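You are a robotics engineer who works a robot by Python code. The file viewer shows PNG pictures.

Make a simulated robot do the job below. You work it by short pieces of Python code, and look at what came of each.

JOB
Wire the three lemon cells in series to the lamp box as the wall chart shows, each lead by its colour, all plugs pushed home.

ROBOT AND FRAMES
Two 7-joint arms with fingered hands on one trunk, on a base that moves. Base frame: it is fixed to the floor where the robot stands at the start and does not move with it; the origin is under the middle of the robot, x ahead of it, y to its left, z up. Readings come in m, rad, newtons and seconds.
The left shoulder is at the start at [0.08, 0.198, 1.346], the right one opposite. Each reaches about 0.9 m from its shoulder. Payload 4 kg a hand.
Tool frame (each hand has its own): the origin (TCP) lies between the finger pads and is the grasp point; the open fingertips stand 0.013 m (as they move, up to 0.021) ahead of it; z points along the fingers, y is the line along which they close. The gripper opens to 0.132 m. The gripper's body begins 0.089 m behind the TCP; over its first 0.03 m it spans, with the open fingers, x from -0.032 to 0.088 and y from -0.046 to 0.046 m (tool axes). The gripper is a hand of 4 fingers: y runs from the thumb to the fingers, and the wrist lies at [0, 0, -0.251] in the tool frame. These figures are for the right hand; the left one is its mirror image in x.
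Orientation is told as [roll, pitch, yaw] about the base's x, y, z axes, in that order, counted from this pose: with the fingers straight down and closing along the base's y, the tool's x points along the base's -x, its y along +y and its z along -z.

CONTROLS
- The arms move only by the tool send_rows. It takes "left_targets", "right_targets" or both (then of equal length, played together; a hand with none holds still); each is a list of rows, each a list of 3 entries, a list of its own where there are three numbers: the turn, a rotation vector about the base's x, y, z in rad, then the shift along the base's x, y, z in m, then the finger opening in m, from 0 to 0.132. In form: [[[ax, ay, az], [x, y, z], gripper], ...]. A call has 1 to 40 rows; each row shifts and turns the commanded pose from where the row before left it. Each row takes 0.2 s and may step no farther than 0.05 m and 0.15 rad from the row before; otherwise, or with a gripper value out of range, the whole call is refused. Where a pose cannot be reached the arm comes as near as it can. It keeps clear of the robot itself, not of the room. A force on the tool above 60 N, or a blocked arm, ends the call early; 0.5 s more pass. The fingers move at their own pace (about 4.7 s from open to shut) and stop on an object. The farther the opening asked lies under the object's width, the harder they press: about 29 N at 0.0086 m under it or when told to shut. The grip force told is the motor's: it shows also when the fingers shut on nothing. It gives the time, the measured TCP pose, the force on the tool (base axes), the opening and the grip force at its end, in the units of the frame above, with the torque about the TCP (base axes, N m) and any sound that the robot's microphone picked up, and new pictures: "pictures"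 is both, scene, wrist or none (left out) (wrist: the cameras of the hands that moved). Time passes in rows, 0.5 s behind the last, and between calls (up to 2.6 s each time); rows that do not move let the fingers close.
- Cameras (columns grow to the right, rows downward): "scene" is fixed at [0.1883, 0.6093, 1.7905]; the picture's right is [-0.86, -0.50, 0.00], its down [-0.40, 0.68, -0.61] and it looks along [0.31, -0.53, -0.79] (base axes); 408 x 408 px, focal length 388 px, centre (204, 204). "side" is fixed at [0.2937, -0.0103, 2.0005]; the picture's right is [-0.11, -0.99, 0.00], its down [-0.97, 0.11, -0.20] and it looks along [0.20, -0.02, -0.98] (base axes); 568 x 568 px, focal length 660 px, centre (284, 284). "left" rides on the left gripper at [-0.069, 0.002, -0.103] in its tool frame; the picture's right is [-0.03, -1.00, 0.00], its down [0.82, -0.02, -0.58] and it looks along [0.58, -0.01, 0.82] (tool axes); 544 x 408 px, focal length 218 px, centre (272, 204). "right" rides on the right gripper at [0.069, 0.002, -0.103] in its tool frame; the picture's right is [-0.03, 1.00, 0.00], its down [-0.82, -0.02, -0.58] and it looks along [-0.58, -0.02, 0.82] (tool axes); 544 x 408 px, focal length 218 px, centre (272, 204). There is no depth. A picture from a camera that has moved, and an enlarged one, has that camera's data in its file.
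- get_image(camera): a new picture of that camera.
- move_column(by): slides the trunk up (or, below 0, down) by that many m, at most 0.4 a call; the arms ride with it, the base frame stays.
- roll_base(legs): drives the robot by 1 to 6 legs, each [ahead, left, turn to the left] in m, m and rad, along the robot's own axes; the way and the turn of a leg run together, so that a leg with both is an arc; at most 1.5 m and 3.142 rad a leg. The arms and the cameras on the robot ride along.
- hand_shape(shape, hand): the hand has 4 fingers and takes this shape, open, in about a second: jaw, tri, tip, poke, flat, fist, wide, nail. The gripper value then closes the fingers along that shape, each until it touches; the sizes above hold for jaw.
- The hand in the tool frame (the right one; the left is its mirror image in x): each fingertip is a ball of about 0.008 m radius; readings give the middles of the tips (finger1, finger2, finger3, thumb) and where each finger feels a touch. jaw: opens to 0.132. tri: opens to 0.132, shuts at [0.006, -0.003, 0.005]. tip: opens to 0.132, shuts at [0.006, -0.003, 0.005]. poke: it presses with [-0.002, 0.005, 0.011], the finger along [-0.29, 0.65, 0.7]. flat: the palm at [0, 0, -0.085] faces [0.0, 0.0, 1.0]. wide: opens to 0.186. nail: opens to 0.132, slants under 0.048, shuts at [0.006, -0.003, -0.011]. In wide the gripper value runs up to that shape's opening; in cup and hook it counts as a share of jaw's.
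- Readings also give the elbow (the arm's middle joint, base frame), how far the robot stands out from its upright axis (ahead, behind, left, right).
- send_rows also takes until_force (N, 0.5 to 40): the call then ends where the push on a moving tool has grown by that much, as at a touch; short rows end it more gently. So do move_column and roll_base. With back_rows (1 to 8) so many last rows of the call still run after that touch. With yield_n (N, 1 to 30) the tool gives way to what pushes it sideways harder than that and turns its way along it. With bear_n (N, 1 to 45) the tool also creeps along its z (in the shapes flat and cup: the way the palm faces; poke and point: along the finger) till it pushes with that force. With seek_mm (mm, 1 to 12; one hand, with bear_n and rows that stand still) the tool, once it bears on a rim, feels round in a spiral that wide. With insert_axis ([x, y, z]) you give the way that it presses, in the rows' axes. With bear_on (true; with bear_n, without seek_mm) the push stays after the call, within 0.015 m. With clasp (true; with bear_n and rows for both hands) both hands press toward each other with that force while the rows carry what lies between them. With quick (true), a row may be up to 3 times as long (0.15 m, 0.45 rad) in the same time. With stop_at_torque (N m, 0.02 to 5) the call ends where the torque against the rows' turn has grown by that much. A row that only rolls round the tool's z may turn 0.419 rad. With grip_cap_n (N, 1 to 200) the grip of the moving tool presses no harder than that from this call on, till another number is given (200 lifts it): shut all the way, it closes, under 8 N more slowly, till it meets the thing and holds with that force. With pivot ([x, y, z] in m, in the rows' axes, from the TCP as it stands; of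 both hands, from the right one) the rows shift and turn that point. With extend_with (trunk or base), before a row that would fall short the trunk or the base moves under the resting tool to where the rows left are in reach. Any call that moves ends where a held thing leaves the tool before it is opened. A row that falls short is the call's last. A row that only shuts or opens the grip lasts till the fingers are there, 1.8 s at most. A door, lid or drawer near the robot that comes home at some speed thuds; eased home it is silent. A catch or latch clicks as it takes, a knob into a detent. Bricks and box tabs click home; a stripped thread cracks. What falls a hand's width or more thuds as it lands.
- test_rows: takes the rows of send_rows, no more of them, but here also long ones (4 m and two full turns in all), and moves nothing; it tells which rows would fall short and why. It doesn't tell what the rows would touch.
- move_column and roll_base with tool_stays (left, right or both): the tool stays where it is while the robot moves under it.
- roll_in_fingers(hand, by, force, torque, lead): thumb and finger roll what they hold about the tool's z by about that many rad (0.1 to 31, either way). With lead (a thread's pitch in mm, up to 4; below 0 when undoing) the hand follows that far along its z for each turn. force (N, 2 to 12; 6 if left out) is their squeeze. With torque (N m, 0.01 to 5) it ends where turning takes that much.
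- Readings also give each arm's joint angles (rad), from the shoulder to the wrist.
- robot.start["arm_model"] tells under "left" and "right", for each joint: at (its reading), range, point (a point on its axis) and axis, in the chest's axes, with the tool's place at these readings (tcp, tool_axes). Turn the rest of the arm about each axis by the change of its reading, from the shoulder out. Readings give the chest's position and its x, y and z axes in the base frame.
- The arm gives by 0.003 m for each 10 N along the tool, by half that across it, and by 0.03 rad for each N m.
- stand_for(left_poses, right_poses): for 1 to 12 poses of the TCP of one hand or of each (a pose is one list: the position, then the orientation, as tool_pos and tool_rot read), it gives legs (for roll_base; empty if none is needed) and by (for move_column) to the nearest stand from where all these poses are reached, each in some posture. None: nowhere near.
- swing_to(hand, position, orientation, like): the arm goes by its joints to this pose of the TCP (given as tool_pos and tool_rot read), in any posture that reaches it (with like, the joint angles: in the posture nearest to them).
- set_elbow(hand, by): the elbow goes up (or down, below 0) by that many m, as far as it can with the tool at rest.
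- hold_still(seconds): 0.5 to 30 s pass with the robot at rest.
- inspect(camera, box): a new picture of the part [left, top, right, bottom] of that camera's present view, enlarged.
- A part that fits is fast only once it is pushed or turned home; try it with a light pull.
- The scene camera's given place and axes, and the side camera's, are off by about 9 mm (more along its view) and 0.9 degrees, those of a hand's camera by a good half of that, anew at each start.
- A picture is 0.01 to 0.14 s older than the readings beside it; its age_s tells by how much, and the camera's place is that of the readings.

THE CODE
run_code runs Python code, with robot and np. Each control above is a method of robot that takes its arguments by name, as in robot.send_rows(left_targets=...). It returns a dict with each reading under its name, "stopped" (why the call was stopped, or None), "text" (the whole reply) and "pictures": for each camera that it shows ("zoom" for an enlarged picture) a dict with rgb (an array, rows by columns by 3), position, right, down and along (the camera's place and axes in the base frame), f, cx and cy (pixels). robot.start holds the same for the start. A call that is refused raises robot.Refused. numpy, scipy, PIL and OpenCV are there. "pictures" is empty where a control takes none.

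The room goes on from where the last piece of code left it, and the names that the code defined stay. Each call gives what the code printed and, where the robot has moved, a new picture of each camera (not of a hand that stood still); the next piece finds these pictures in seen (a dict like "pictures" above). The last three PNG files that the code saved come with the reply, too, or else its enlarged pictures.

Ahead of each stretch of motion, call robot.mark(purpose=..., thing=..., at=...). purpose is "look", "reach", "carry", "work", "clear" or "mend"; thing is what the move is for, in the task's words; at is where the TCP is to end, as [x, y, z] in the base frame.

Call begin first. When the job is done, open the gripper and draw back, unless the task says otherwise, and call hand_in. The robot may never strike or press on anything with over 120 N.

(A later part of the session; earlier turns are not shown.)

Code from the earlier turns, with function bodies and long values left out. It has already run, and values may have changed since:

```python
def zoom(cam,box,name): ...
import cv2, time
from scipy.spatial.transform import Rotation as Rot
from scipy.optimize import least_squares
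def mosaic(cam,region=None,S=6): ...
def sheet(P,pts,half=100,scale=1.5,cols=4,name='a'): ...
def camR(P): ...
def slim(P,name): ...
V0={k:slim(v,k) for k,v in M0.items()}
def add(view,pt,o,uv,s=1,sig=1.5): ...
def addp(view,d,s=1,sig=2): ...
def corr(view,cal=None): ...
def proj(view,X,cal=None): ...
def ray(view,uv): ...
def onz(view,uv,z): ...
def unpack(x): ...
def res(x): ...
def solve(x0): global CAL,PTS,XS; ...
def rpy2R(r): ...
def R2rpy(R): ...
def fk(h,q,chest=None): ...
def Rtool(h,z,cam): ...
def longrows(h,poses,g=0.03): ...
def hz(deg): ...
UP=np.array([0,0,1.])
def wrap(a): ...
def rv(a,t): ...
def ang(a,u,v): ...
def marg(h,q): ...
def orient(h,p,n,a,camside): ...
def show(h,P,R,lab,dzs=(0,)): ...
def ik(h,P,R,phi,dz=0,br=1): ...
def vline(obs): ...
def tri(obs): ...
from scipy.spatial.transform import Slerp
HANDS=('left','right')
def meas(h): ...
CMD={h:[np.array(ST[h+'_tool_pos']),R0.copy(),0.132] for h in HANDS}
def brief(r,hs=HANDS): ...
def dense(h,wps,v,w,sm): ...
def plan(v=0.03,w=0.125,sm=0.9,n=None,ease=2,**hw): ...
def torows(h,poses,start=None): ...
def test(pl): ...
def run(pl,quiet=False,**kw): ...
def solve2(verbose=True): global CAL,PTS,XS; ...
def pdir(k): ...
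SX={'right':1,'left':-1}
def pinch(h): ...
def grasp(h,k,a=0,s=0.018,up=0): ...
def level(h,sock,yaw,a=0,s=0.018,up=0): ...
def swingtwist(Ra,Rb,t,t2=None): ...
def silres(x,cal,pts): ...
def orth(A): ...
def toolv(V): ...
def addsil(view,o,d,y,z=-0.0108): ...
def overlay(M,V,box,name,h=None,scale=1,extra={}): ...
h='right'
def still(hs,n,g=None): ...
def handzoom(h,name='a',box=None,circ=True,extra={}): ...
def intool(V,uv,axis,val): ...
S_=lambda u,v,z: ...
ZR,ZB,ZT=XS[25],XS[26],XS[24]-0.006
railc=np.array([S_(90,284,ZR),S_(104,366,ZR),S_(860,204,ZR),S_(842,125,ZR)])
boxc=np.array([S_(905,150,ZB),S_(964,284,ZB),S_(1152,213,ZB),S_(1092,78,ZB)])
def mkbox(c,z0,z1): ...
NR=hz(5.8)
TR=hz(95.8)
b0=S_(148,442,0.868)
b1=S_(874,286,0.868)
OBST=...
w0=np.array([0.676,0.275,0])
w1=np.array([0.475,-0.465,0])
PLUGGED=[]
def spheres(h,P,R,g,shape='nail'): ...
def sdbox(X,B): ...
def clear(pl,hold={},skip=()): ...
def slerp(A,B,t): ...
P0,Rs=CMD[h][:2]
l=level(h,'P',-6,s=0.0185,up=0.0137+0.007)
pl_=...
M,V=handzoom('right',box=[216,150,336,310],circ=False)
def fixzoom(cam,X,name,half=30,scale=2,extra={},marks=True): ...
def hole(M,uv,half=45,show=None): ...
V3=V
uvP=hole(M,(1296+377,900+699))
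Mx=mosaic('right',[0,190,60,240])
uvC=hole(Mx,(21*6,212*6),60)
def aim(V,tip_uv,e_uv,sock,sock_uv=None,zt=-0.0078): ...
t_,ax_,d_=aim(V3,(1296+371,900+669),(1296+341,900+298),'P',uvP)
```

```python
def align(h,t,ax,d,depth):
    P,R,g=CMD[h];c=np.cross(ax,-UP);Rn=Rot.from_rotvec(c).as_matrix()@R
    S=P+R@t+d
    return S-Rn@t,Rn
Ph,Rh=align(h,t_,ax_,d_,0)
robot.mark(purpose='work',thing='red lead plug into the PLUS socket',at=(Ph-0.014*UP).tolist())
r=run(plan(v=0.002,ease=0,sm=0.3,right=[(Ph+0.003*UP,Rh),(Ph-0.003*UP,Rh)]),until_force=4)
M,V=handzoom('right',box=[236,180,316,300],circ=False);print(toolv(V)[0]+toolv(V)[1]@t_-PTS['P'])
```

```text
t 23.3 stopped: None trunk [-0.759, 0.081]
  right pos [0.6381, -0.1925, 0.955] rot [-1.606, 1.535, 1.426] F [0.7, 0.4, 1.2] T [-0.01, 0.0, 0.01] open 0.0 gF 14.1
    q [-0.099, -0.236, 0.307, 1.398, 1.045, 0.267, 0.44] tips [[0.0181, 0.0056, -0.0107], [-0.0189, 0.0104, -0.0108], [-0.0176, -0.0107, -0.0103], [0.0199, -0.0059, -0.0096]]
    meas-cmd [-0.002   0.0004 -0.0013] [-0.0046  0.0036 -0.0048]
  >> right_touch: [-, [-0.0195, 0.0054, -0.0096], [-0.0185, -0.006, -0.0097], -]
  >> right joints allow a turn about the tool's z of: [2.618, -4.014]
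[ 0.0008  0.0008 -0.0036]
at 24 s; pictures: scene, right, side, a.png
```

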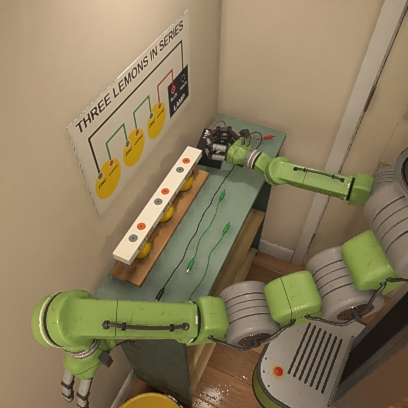

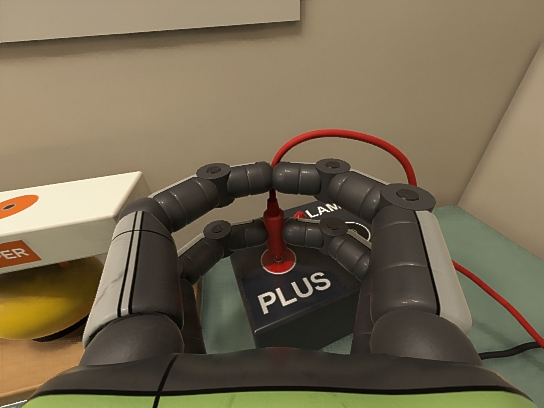

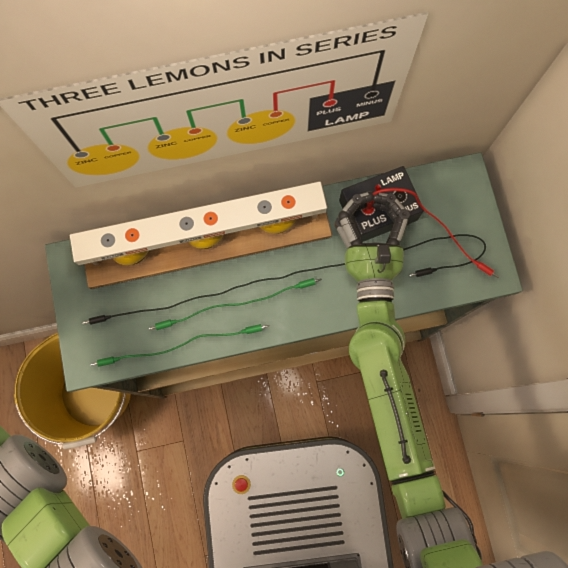

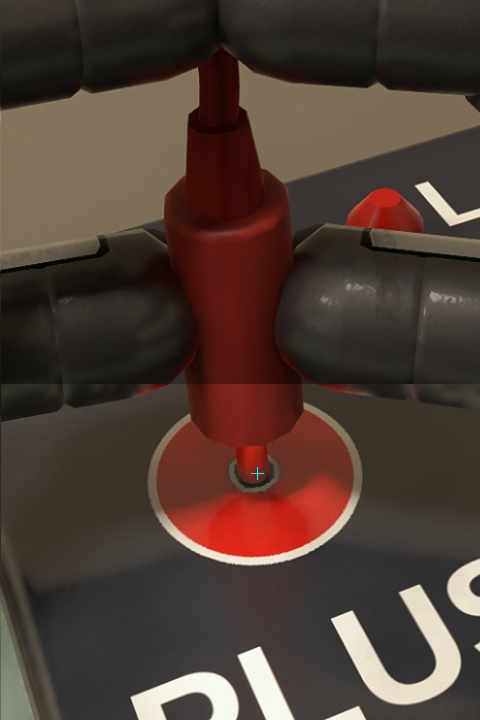

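```python
pl_=plan(v=0.0018,ease=0,right=[(Ph-0.0145*UP,Rh)]);pl_[h]+=[pl_[h][-1]]*2
r=run(pl_,until_force=11)
M,V=handzoom('right',box=[236,180,316,300],circ=False);print(toolv(V)[0]+toolv(V)[1]@t_-PTS['P'])
```

```text
t 25.6 stopped: None trunk [-0.759, 0.081]
  right pos [0.6382, -0.1942, 0.9483] rot [-1.678, 1.532, 1.356] F [-0.4, 0.3, 8.1] T [0.03, 0.07, -0.03] open 0.0 gF 13.9
    q [-0.096, -0.201, 0.246, 1.407, 0.963, 0.276, 0.522] tips [[0.0181, 0.0056, -0.0107], [-0.0189, 0.0104, -0.0108], [-0.0176, -0.0107, -0.0103], [0.0199, -0.0059, -0.0096]]
    meas-cmd [-0.0019 -0.0013  0.0035] [-0.0022  0.0004 -0.0029]
  >> left_mean force: [0.25, -0.27, 0.22]
  >> right_mean force: [-0.33, 0.52, 7.96]
  >> right_touch: [-, [-0.0196, 0.0058, -0.0096], [-0.0175, -0.0063, -0.0102], -]
  >> right joints allow a turn about the tool's z of: [2.443, -4.014]
[-0.0009  0.0001 -0.0116]
at 26 s; pictures: scene, right, side, a.png
```

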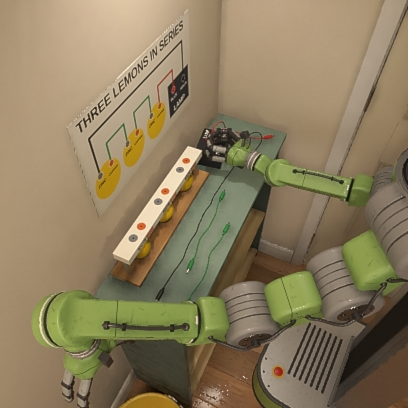

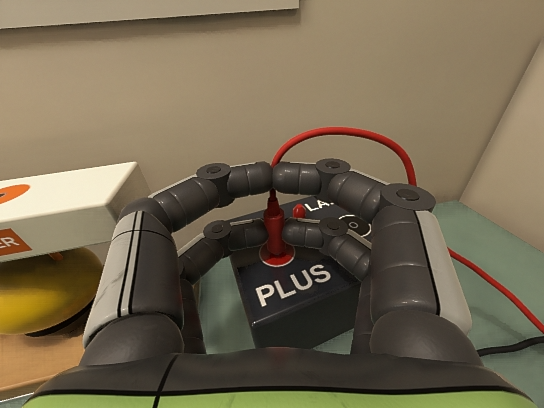

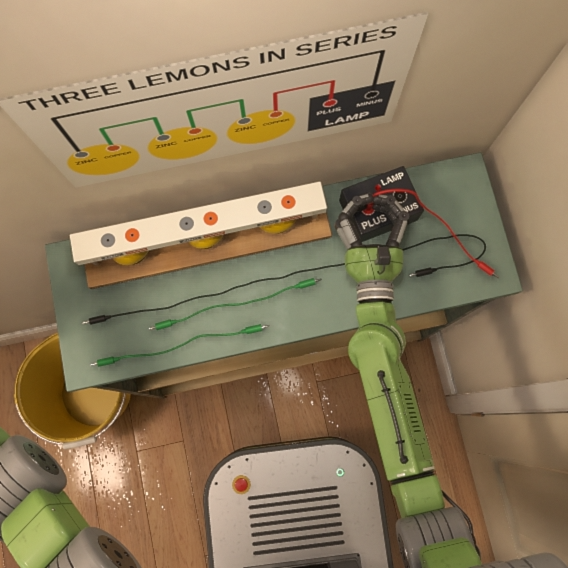

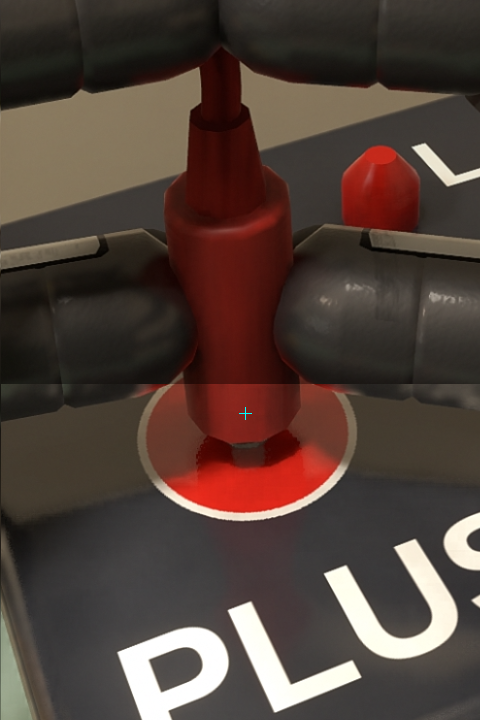

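```python
pl_=plan(v=0.0012,ease=0,right=[(Ph-0.0205*UP,Rh)]);pl_[h]=still([h],1)[h]+pl_[h]+[pl_[h][-1]]*2
r=run(pl_,until_force=10,grip_cap_n=22)
M,V=handzoom('right',box=[236,180,316,300],circ=False);print(toolv(V)[0]+toolv(V)[1]@t_-PTS['P'])
p=zoom('right',[246,228,310,276],'b')
```

```text
t 27.6 stopped: None trunk [-0.759, 0.081]
  right pos [0.6388, -0.1939, 0.942] rot [-1.691, 1.531, 1.344] F [-0.7, 0.5, 9.6] T [0.05, 0.13, -0.01] open 0.0 gF 22.0
    q [-0.096, -0.178, 0.213, 1.405, 0.913, 0.283, 0.569] tips [[0.0181, 0.0056, -0.0107], [-0.0177, 0.0102, -0.0117], [-0.0176, -0.0107, -0.0103], [0.0191, -0.0056, -0.0107]]
    meas-cmd [-0.0013 -0.001   0.0032] [-0.0013 -0.0003 -0.0019]
  >> left_mean force: [0.38, -0.17, 0.16]
  >> right_mean force: [-0.87, 0.4, 8.71]
  >> right_touch: [-, [-0.018, 0.0054, -0.0112], [-0.0179, -0.006, -0.0109], -]
  >> right joints allow a turn about the tool's z of: [2.443, -4.014]
  >> heard: snap
[ 0.     -0.002  -0.0156]
at 28 s; pictures: scene, right, side, a.png, b.png
```

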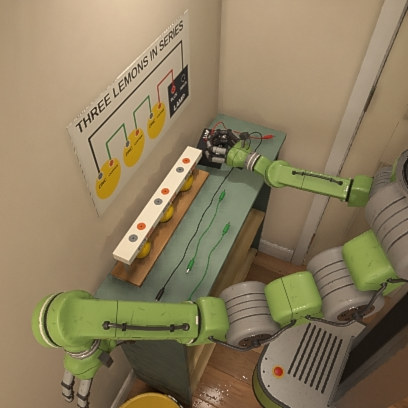

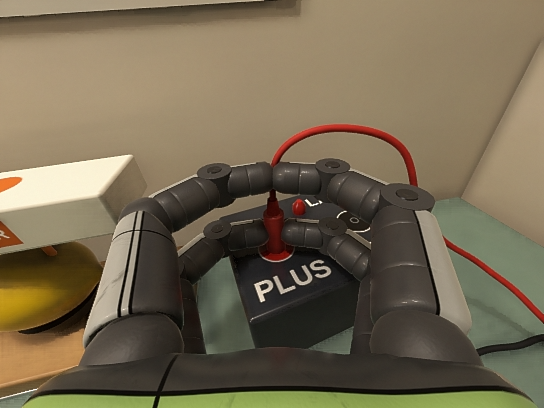

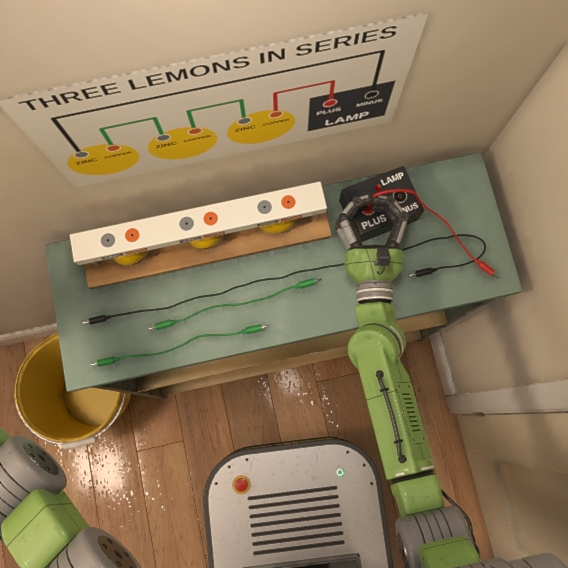

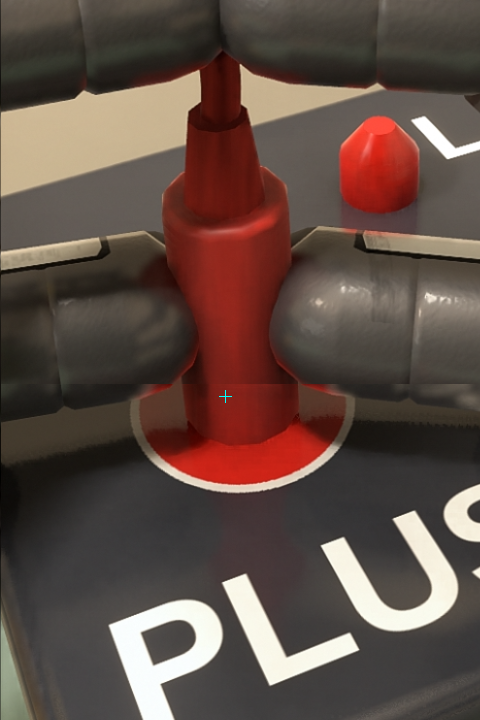

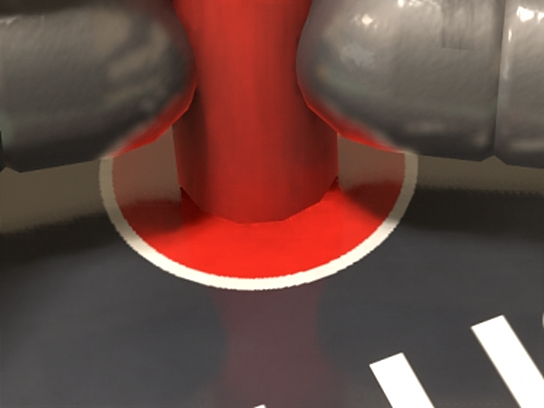

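```python
pl_=plan(v=0.003,ease=0,right=[(Ph-0.0123*UP,Rh)]);pl_[h]+=[pl_[h][-1]]*3
r=run(pl_)
M,V=handzoom('right',box=[236,180,316,300],circ=False);print(toolv(V)[0]+toolv(V)[1]@t_-PTS['P'])
o_si=fixzoom('side',PTS['RR_f']+[0.02,0.02,0],'b',40,1.5);o_sc=fixzoom('scene',PTS['RR_f']+[0.02,0.02,0],'c',20,3)
```

```text
t 28.9 stopped: None trunk [-0.759, 0.081]
  right pos [0.6391, -0.1944, 0.9436] rot [-1.542, 1.533, 1.492] F [-1.1, 0.1, -7.2] T [0.0, -0.06, 0.0] open 0.0 gF 22.2
    q [-0.099, -0.201, 0.243, 1.405, 0.958, 0.279, 0.522] tips [[0.0181, 0.0056, -0.0107], [-0.0177, 0.0102, -0.0117], [-0.0176, -0.0107, -0.0103], [0.0191, -0.0056, -0.0107]]
    meas-cmd [-0.001  -0.0015 -0.0034] [-0.0024  0.0057 -0.0028]
  >> left_mean force: [-0.34, -0.41, -0.14]
  >> right_mean force: [0.4, -0.53, -3.93]
  >> right_touch: [-, [-0.0192, 0.0057, -0.0115], [-0.0176, -0.0058, -0.0108], -]
  >> right joints allow a turn about the tool's z of: [2.618, -4.014]
[-0.0003 -0.0002 -0.0141]
side origin 2628 1320 scale 1.5
scene origin 1452 702 scale 3
at 29 s; pictures: scene, right, side, a.png, b.png, c.png
```

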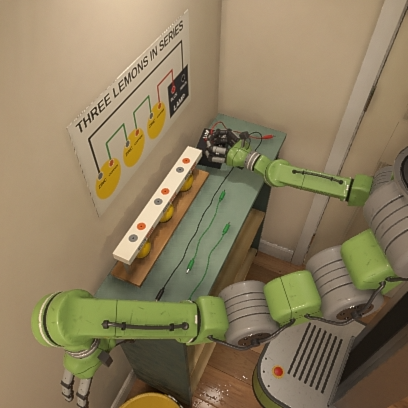

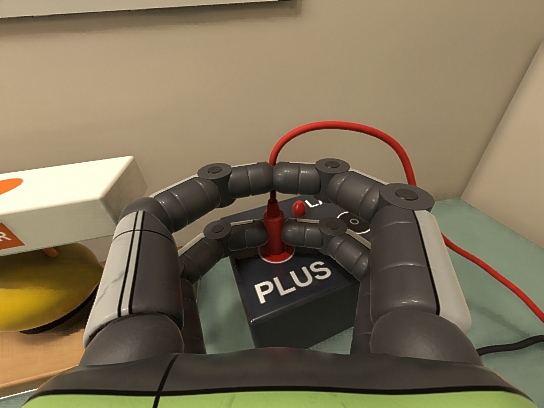

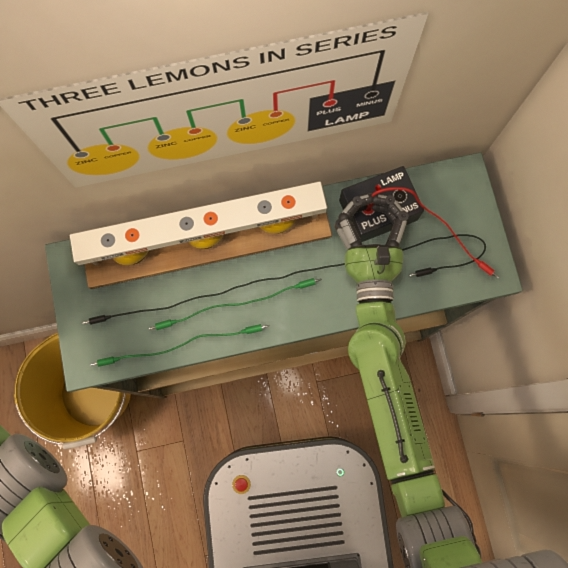

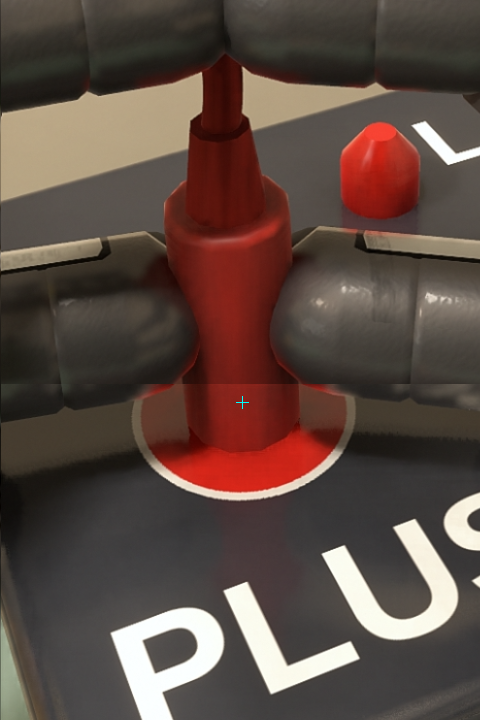

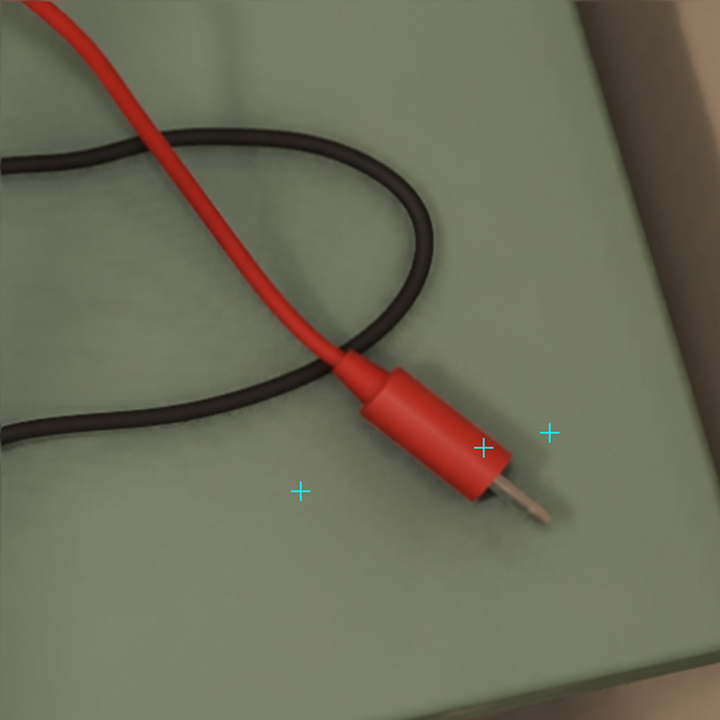

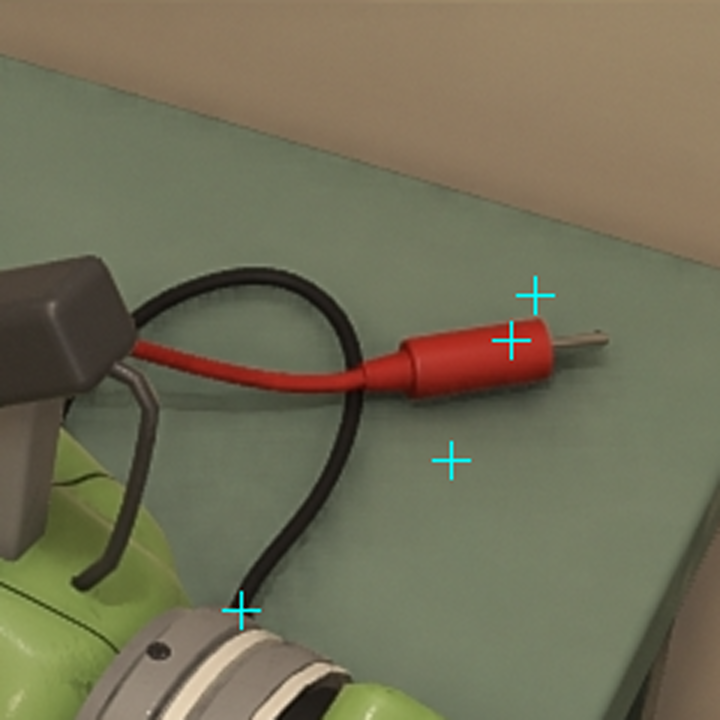

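```python
NOW={}
def setplug(k,t,e):
    p=(t-e);p[2]=0;p/=np.linalg.norm(p);m=(t+e)/2;m[2]=XS[24];NOW[k]=(m+p*(0.0514/2-0.0137),p);print(k,NOW[k][0],np.degrees(np.arctan2(p[1],p[0])).round(1),'len',np.linalg.norm(t-e).round(4))
def plugpose(k): return NOW[k] if k in NOW else (PTS[k+'_f'],pdir(k))
def grasp(h,k,s=0.0185,up=0,cam=-1):
    f,p=plugpose(k);R=orient(h,p,-UP,0,cam);G=f-s*p+UP*up;return G-R@np.array([0.018*SX[h]*cam,0,-0.0082]),R
def level(h,sock,yaw,s=0.0185,up=0,cam=-1):
    R=orient(h,-UP,hz(yaw),0,cam);G=(PTS[sock] if isinstance(sock,str) else np.array(sock))+UP*(s+up);return G-R@np.array([0.018*SX[h]*cam,0,-0.0078]),R
t1=tri([(V0['side'],o_si+np.array((550,522))/1.5),(V0['scene'],o_sc+np.array((609,339))/3)]);e1=tri([(V0['side'],o_si+np.array((341,361))/1.5),(V0['scene'],o_sc+np.array((364,378))/3)]);print(t1,e1)
setplug('RR',t1[0],e1[0])
Pn=Ph-0.0165*UP;g2=grasp(h,'RR')
for br in(1,-1):
    for phi in(-15,0,15): print(br,phi,ik(h,*g2,np.radians(phi),0,br))
l2=level(h,[0.56,-0.23,0.94],12)
wp=[(Pn-0.035*Rh[:,2]+0.005*UP,Rh,0.026),(l2[0],rv(hz(102),0.15)@l2[1]),(g2[0]+0.07*UP+[0.01,0.03,0],slerp(l2[1],g2[1],0.85)),(g2[0]+0.025*UP,g2[1],0.023)]
save=list(CMD[h]);CMD[h]=[Pn,Rh,0.026]
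plA=plan(right=wp);PLUGGED[:]=['P'];clear(plA)
CMD[h]=[g2[0],g2[1],0];l3=level(h,'C3',35,up=0.0137+0.007)
plB=plan(right=[(g2[0]+0.04*UP,g2[1]),([0.55,-0.22,0.99],swingtwist(g2[1],l3[1],0.5)),(l3[0]+0.02*UP-0.02*l3[1][:,2],l3[1]),l3]);clear(plB,{h:1})
CMD[h]=save
r=test({h:plA[h]+[(g2[0],g2[1],0.023)]+plB[h]})
```

```text
(array([ 0.4929, -0.4113,  0.8546]), [0.0, 0.0]) (array([ 0.5299, -0.3762,  0.8546]), [0.0001, 0.0001])
RR [ 0.5027 -0.402   0.8552] -136.4 len 0.051
1 -15 [ 0.3824  0.164   1.3566 -0.2134  2.6812  1.5584  3.1114]
1 0 [0.3824 0.0731 1.0012 0.4948 2.5247 1.91   2.9545]
1 15 None
-1 -15 [ 0.3824  0.164   1.3566 -0.2134  0.4573 -1.5584  0.8874]
-1 0 [ 0.3824  0.0731  1.0012  0.4948  0.6138 -1.91    1.0435]
-1 15 None
clearance of 19 {('right', 'rail'): (0.0197, 0), ('right', 'box'): (0.0056, 0), ('right', 'board'): (0.0491, 0), ('right', 'table'): (0.0257, 18), ('right', 'rwall'): (0.0117, 18), ('right', 'P'): (0.007, 0)}
clearance of 17 {('right', 'rail'): (0.0069, 16), ('right', 'table'): (0.0098, 0), ('right', 'rwall'): (0.0188, 0)}
37 rows: every row is in reach
right fingertips at the last pose, as now bent (base frame): [[0.639, -0.058, 1.042], [0.641, -0.061, 1.006], [0.629, -0.044, 1.006], [0.632, -0.048, 1.043]]
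at 29 s; pictures: scene, side
```

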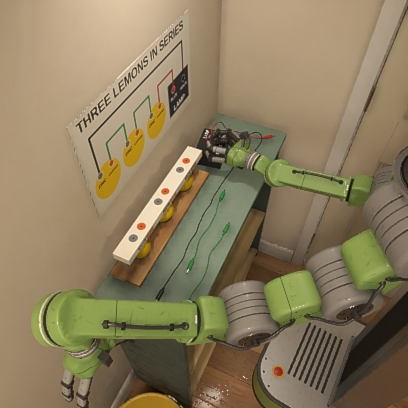

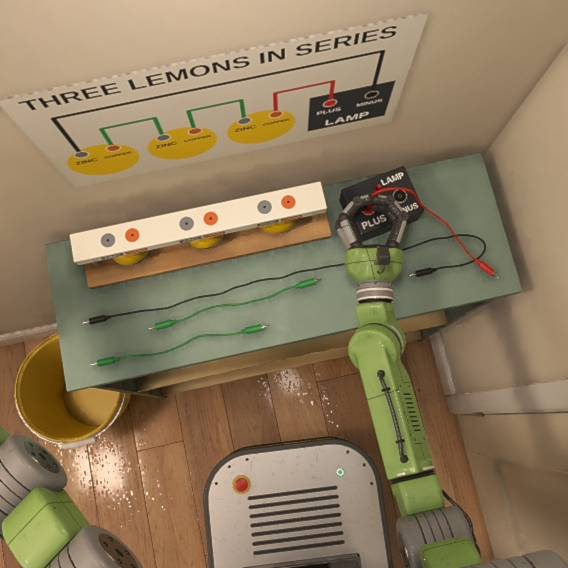

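```python
robot.mark(purpose='clear',thing='red plug in the PLUS socket',at=plA[h][2][0].tolist())
r=run({h:[(Pn,Rh,0.0),(Pn,Rh,0.026)]+plA[h][:3]})
M,V=handzoom('right',box=[206,150,346,300],circ=False)
o_si=fixzoom('side',PTS['RR_f']+[0.02,0.02,0],'b',40,1.5)
```

```text
t 31.4 stopped: None trunk [-0.759, 0.081]
  right pos [0.598, -0.2025, 0.9535] rot [-0.526, 1.522, 2.598] F [0.4, 0.4, -0.3] T [0.02, 0.01, -0.01] open 0.0268 gF 0.1
    q [0.003, -0.276, 0.106, 1.689, 0.857, 0.019, 0.731] tips [[0.019, 0.0217, -0.011], [-0.0179, 0.0216, -0.0109], [-0.0173, -0.0215, -0.0111], [0.0192, -0.0212, -0.0113]]
    meas-cmd [ 0.0003 -0.0016 -0.002 ] [ 0.0006  0.0031 -0.0036]
  >> right joints allow a turn about the tool's z of: [4.189, -4.538]
side origin 2628 1320 scale 1.5
at 31 s; pictures: scene, right, side, a.png, b.png
```

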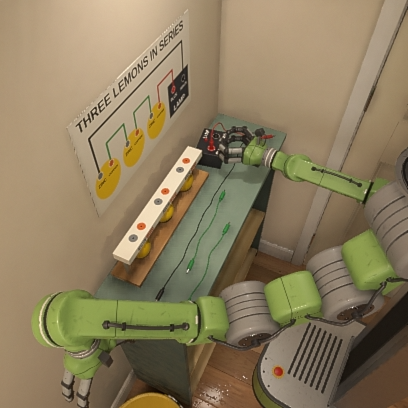

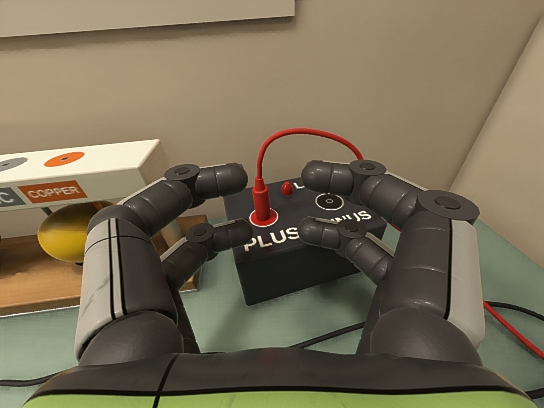

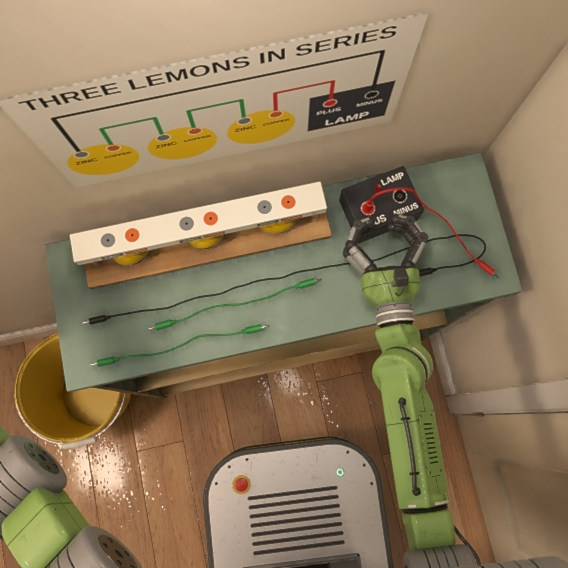

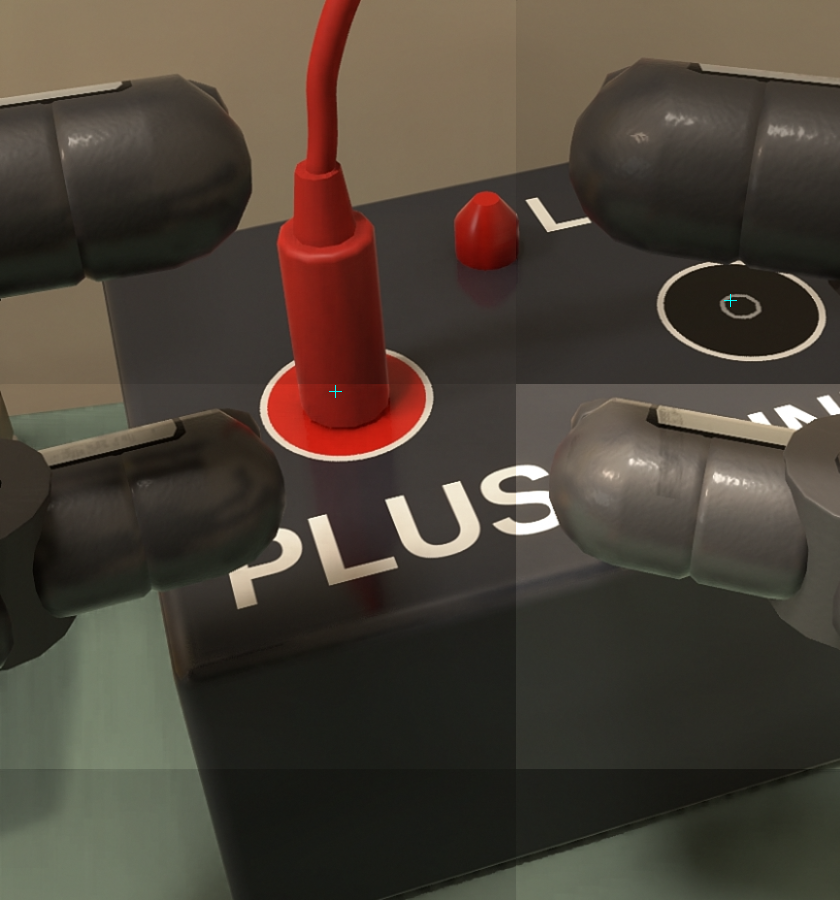

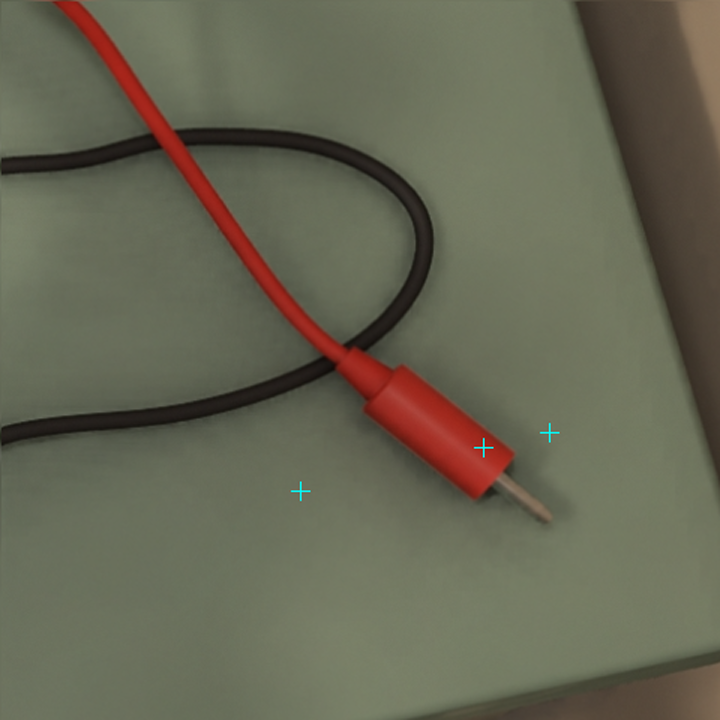

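```python
add(V,'M',(1236,900),(741,306),1,2);add(V,'P',(1236,900),(346,402),1,3)
setplug('RR',onz(V0['side'],o_si+np.array((552,521))/1.5,XS[24]),onz(V0['side'],o_si+np.array((345,358))/1.5,XS[24]))
g2=grasp(h,'RR')
rest=[(P+(g2[0]+0.02*UP-plA[h][-1][0])*(i+1)/16,R,0.026-0.006*(i+1)/16) for i,(P,R,g_) in enumerate(plA[h][3:])]
r=test({h:rest+[(g2[0],g2[1],0.02)]+plB[h]})
if 'every row' in r['text']:
    robot.mark(purpose='reach',thing='red lead, free plug',at=g2[0].tolist())
    r=run({h:rest})
    f,p=plugpose('RR')
    M,V=handzoom('right',box=[206,130,346,280],extra={'t':f+0.0137*p,'e':f-0.0377*p})
```

```text
RR [ 0.5029 -0.4024  0.8552] -137.1 len 0.051
34 rows: every row is in reach
right fingertips at the last pose, as now bent (base frame): [[0.648, -0.072, 1.042], [0.648, -0.071, 1.006], [0.624, -0.036, 1.006], [0.624, -0.036, 1.043]]
t 35.4 stopped: None trunk [-0.759, 0.081]
  right pos [0.5278, -0.3767, 0.8662] rot [-0.001, -0.002, -2.382] F [-0.8, -0.3, 0.0] T [-0.01, 0.02, -0.01] open 0.021 gF 0.1
    q [0.386, 0.361, 0.185, 1.314, 0.888, -2.368, 1.314] tips [[0.0187, 0.018, -0.0119], [-0.0183, 0.0185, -0.0109], [-0.0177, -0.0173, -0.0107], [0.0185, -0.0179, -0.0107]]
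    meas-cmd [-0.0019  0.0008 -0.0008] [-0.0007  0.0021 -0.0005]
  >> right joints allow a turn about the tool's z of: [1.571, -4.189]
at 35 s; pictures: scene, right, side, a.png
```

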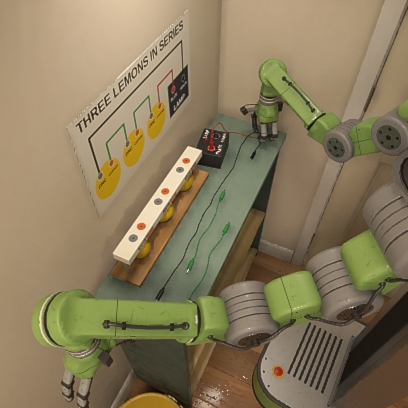

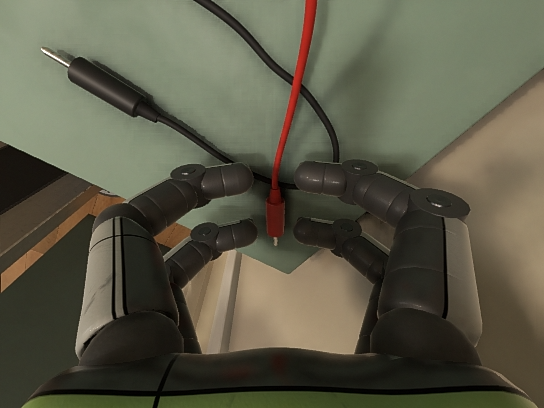

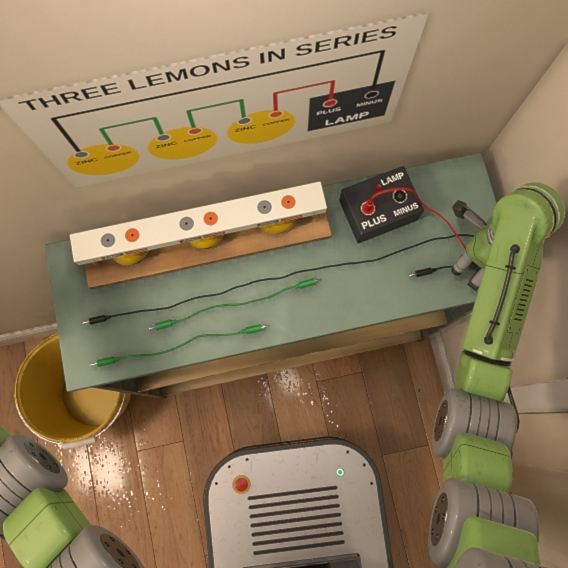

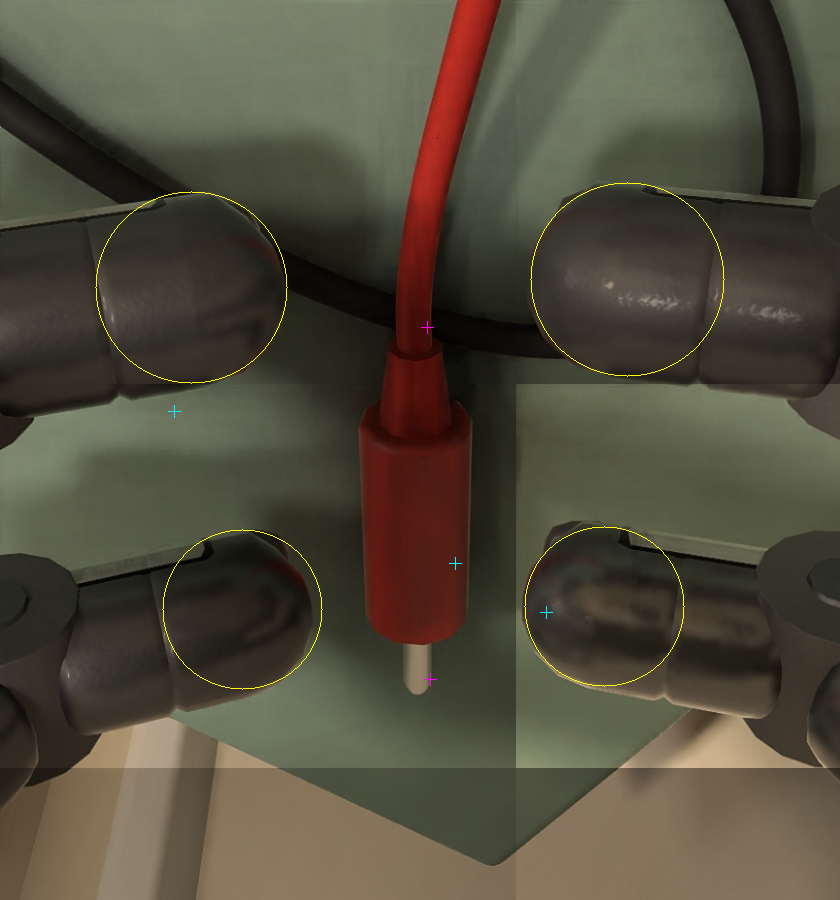

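```python
def pickfix(h,V,t_uv,e_uv,s=0.0185,cam=-1):
    P,R,g=CMD[h];zt=P[2]-XS[24]
    t=intool(V,np.array(t_uv)+0.5,2,zt);e=intool(V,np.array(e_uv)+0.5,2,zt);L=np.linalg.norm(t-e)
    p=R@(t-e)/L;p[2]=0;m=P+R@(t+e)/2;f=m+p*(0.0514/2-0.0137)
    Rn=orient(h,p,-UP,0,cam);Pn=f-s*p-Rn@np.array([0.018*SX[h]*cam,0,0]);Pn[2]=0.8463
    print(h,'t',t,'e',e,'len',round(L,4),'shift',Pn-P,'turn',np.degrees(Rot.from_matrix(Rn@R.T).as_rotvec()));return Pn,Rn
Pg,Rg=pickfix(h,V,(1236+417,780+692),(1236+415,780+349))
r=run(plan(v=0.008,ease=1,sm=0.5,right=[(Pg+0.011*UP,Rg),(Pg,Rg)]))
if not r['stopped'] and abs(r['right_force'][2])<8:
    r=run({h:still([h],1)[h]+still([h],2,0.0)[h]},bear_n=3,grip_cap_n=14)
M,V=handzoom('right',box=[216,130,336,290],circ=False)
```

```text
right t [-0.0535 -0.0005  0.0118] e [-0.0019  0.0005  0.0118] len 0.0517 shift [-0.002  -0.0026 -0.0207] turn [-0.    -0.    -1.079]
t 36.9 stopped: None trunk [-0.756, 0.084]
  right pos [0.5272, -0.3793, 0.848] rot [-0.002, 0.0, -2.401] F [-3.1, -1.3, 6.3] T [0.16, 0.01, 0.06] open 0.0214 gF 0.1
    q [0.391, 0.375, 0.148, 1.286, 0.829, -2.276, 1.265] tips [[0.0187, 0.018, -0.0119], [-0.0183, 0.0185, -0.0109], [-0.0177, -0.0173, -0.0107], [0.0179, -0.0174, -0.0119]]
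    meas-cmd [-0.0005  0.0008  0.0017] [ 0.0015  0.0013 -0.0007]
  >> right joints allow a turn about the tool's z of: [1.745, -4.189]
t 39.4 stopped: None trunk [-0.756, 0.084]
  right pos [0.527, -0.3794, 0.8477] rot [0.0, 0.0, -2.404] F [-0.8, 0.6, 3.8] T [0.04, -0.02, 0.05] open 0.0043 gF 13.6
    q [0.391, 0.372, 0.15, 1.288, 0.827, -2.278, 1.267] tips [[0.0176, 0.0006, -0.0118], [-0.0185, 0.0115, -0.0111], [-0.0177, -0.0106, -0.0117], [0.0185, -0.0115, -0.0117]]
    meas-cmd [-0.0007  0.0007  0.0014] [ 0.      0.     -0.0037]
  >> left_mean force: [0.06, 0.08, 0.24]
  >> right_mean force: [-0.51, 0.3, 2.63]
  >> right_touch: [-, [-0.019, 0.0063, -0.01], [-0.0182, -0.0062, -0.0097], -]
  >> right joints allow a turn about the tool's z of: [1.745, -4.189]
at 40 s; pictures: scene, right, side, a.png
```

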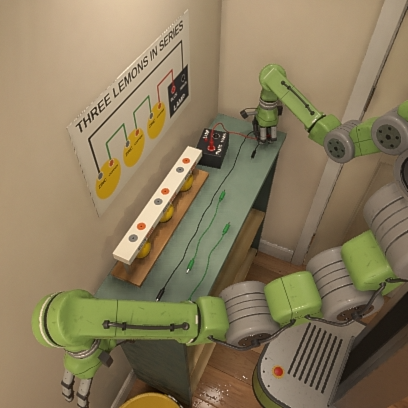

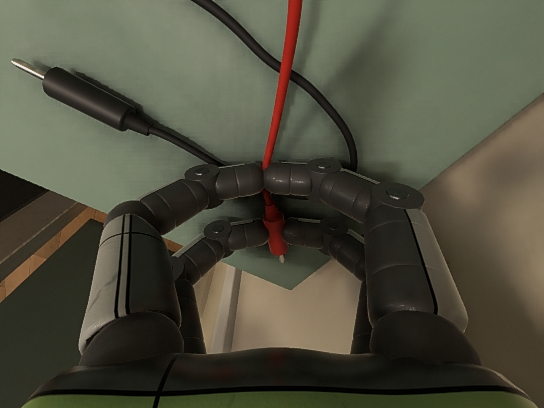

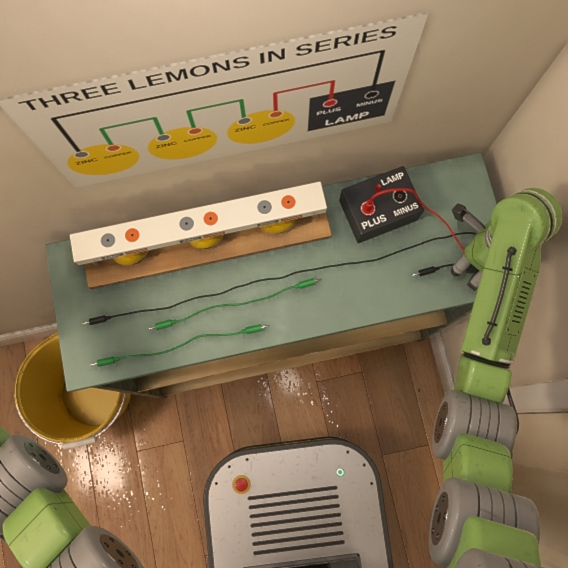

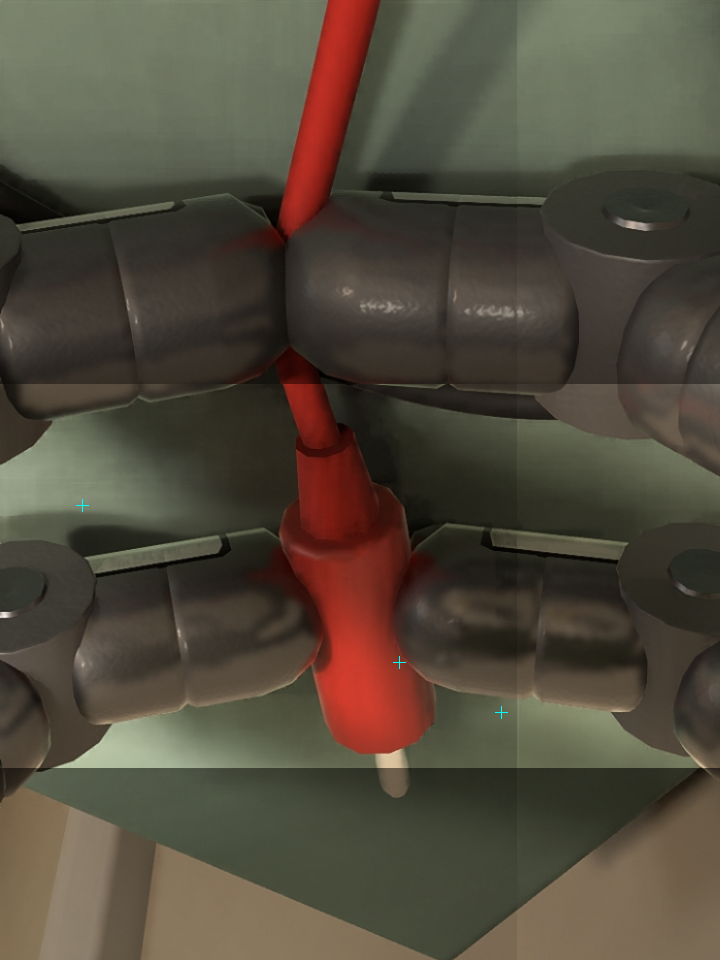

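```python
l3=level(h,'C3',30,up=0.0137+0.007)
robot.mark(purpose='carry',thing='red lead plug to the third copper socket',at=l3[0].tolist())
CMD[h][0]=np.array([Pg[0],Pg[1],0.8472])
r=run(plan(v=0.008,ease=1,right=[(CMD[h][0]+0.028*UP,None)]))
M,V=handzoom('right',box=[216,130,336,290],circ=False)
```

```text
t 41.3 stopped: None trunk [-0.756, 0.084]
  right pos [0.5286, -0.3818, 0.8751] rot [0.001, -0.001, -2.404] F [0.1, 0.0, -0.4] T [0.02, 0.01, 0.0] open 0.0019 gF 14.0
    q [0.391, 0.358, 0.218, 1.304, 0.913, -2.402, 1.354] tips [[0.0175, 0.0023, -0.0103], [-0.0185, 0.0115, -0.0111], [-0.0177, -0.0106, -0.0117], [0.0188, -0.0103, -0.011]]
    meas-cmd [ 0.0009 -0.0017 -0.0001] [-0.0014  0.0001 -0.0037]
  >> right_touch: [-, [-0.0201, 0.0057, -0.0087], [-0.0181, -0.006, -0.0087], -]
  >> right joints allow a turn about the tool's z of: [1.745, -4.363]
at 41 s; pictures: scene, right, side, a.png
```

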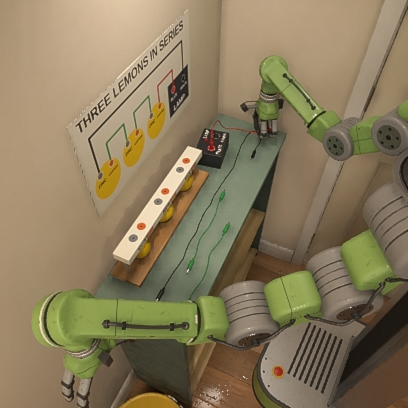

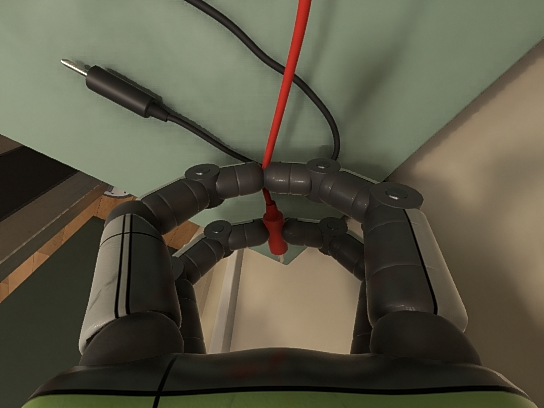

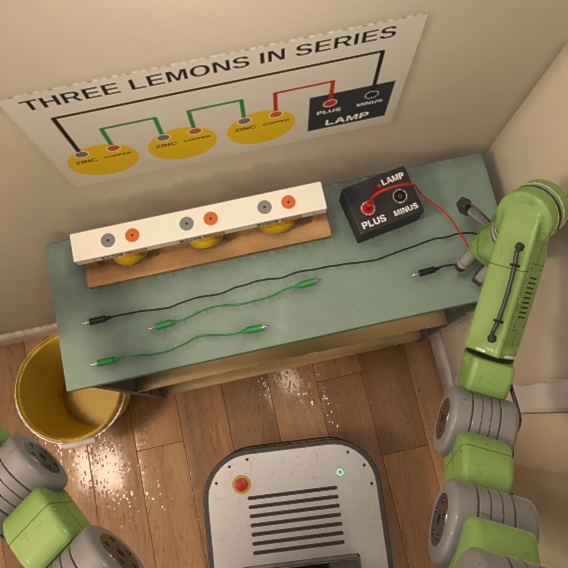

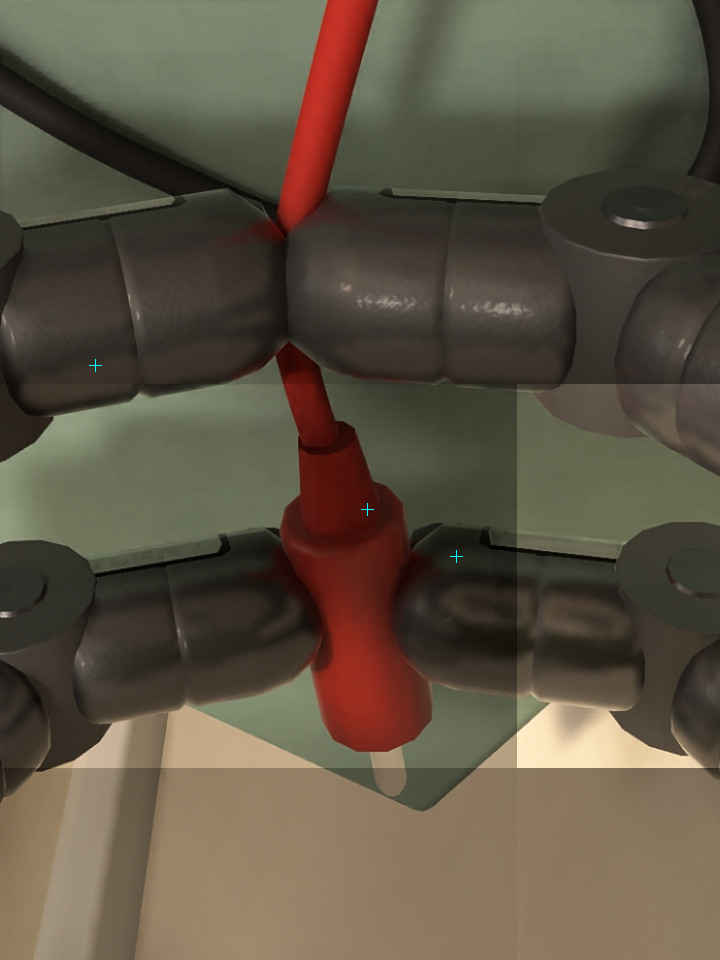

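```python
def inhand(V,t_uv,e_uv,cam=-1,z0=-0.0078):
    h=V['name'];P,R=toolv(V);rays=[]
    for uv in(t_uv,e_uv):
        p,dv=ray(V,np.array(uv)+0.5);rays.append((R.T@(p-P),R.T@dv))
    def pts(s): return [p+dv*a for (p,dv),a in zip(rays,s)]
    def f(s):
        t,e=pts(s);a=(0.018*SX[h]*cam-e[0])/(t[0]-e[0]);return [(np.linalg.norm(t-e)-0.0516)/0.0003,(e[2]+a*(t[2]-e[2])-z0)/0.0004,(t[2]-e[2])/0.003]
    t,e=pts(least_squares(f,[(z0-p[2])/dv[2] for p,dv in rays]).x);a=(t-e)/np.linalg.norm(t-e)
    print(h,'tip',t,'end',e,'axis',a);return t,a
def upright(h,t,a,S,yaw,cam=-1,frac=1):
    R=orient(h,-UP,hz(yaw),0,cam);c=np.cross(R@a,-UP);R=Rot.from_rotvec(c*frac).as_matrix()@R;return np.array(S)-R@t,R
t_,a_=inhand(V,(1688,1574),(1623,1217))
for yaw in(10,25):
    clear({h:[(*upright(h,t_,a_,PTS['C3']-0.0137*UP,yaw),0.006)]});clear({h:[(*upright(h,t_,a_,PTS['C3']-0.0137*UP,yaw),0.022)]})
l3=upright(h,t_,a_,PTS['C3']+0.006*UP,20)
P0,Rs=CMD[h][:2]
plB=plan(right=[(P0+[0.0,0.03,0.05],swingtwist(Rs,l3[1],0.12)),([0.55,-0.21,1.0],swingtwist(Rs,l3[1],0.55)),(l3[0]+0.02*UP-0.02*l3[1][:,2],l3[1]),(*l3,None,0.012)]);clear(plB,{h:1})
g3=grasp(h,'G1R');l4=level(h,'Z3',0,up=0.02)
r=test({h:plB[h]+[(l3[0]-0.02*UP,l3[1],0),(l3[0]-0.02*UP-0.05*l3[1][:,2],l3[1],0),(g3[0]+0.04*UP,g3[1],0),(*g3,0),(g3[0]+0.06*UP,g3[1],0),(*l4,0)]})
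```

```text
right tip [-0.0504  0.0034 -0.0073] end [ 0.0008 -0.0023 -0.0081] axis [-0.9939  0.1096  0.015 ]
clearance of 1 {('right', 'rail'): (0.0035, 0)}
clearance of 1 {('right', 'rail'): (0.0026, 0)}
clearance of 1 {('right', 'rail'): (0.0022, 0)}
clearance of 1 {('right', 'rail'): (0.0024, 0)}
clearance of 18 {('right', 'rail'): (0.0065, 17), ('right', 'table'): (0.0366, 0), ('right', 'rwall'): (0.019, 0)}
24 rows: every row is in reach
right fingertips at the last pose, as now bent (base frame): [[0.632, -0.014, 1.041], [0.631, -0.023, 1.005], [0.631, -0.001, 1.005], [0.631, -0.001, 1.042]]
at 41 s; pictures: scene, side
```

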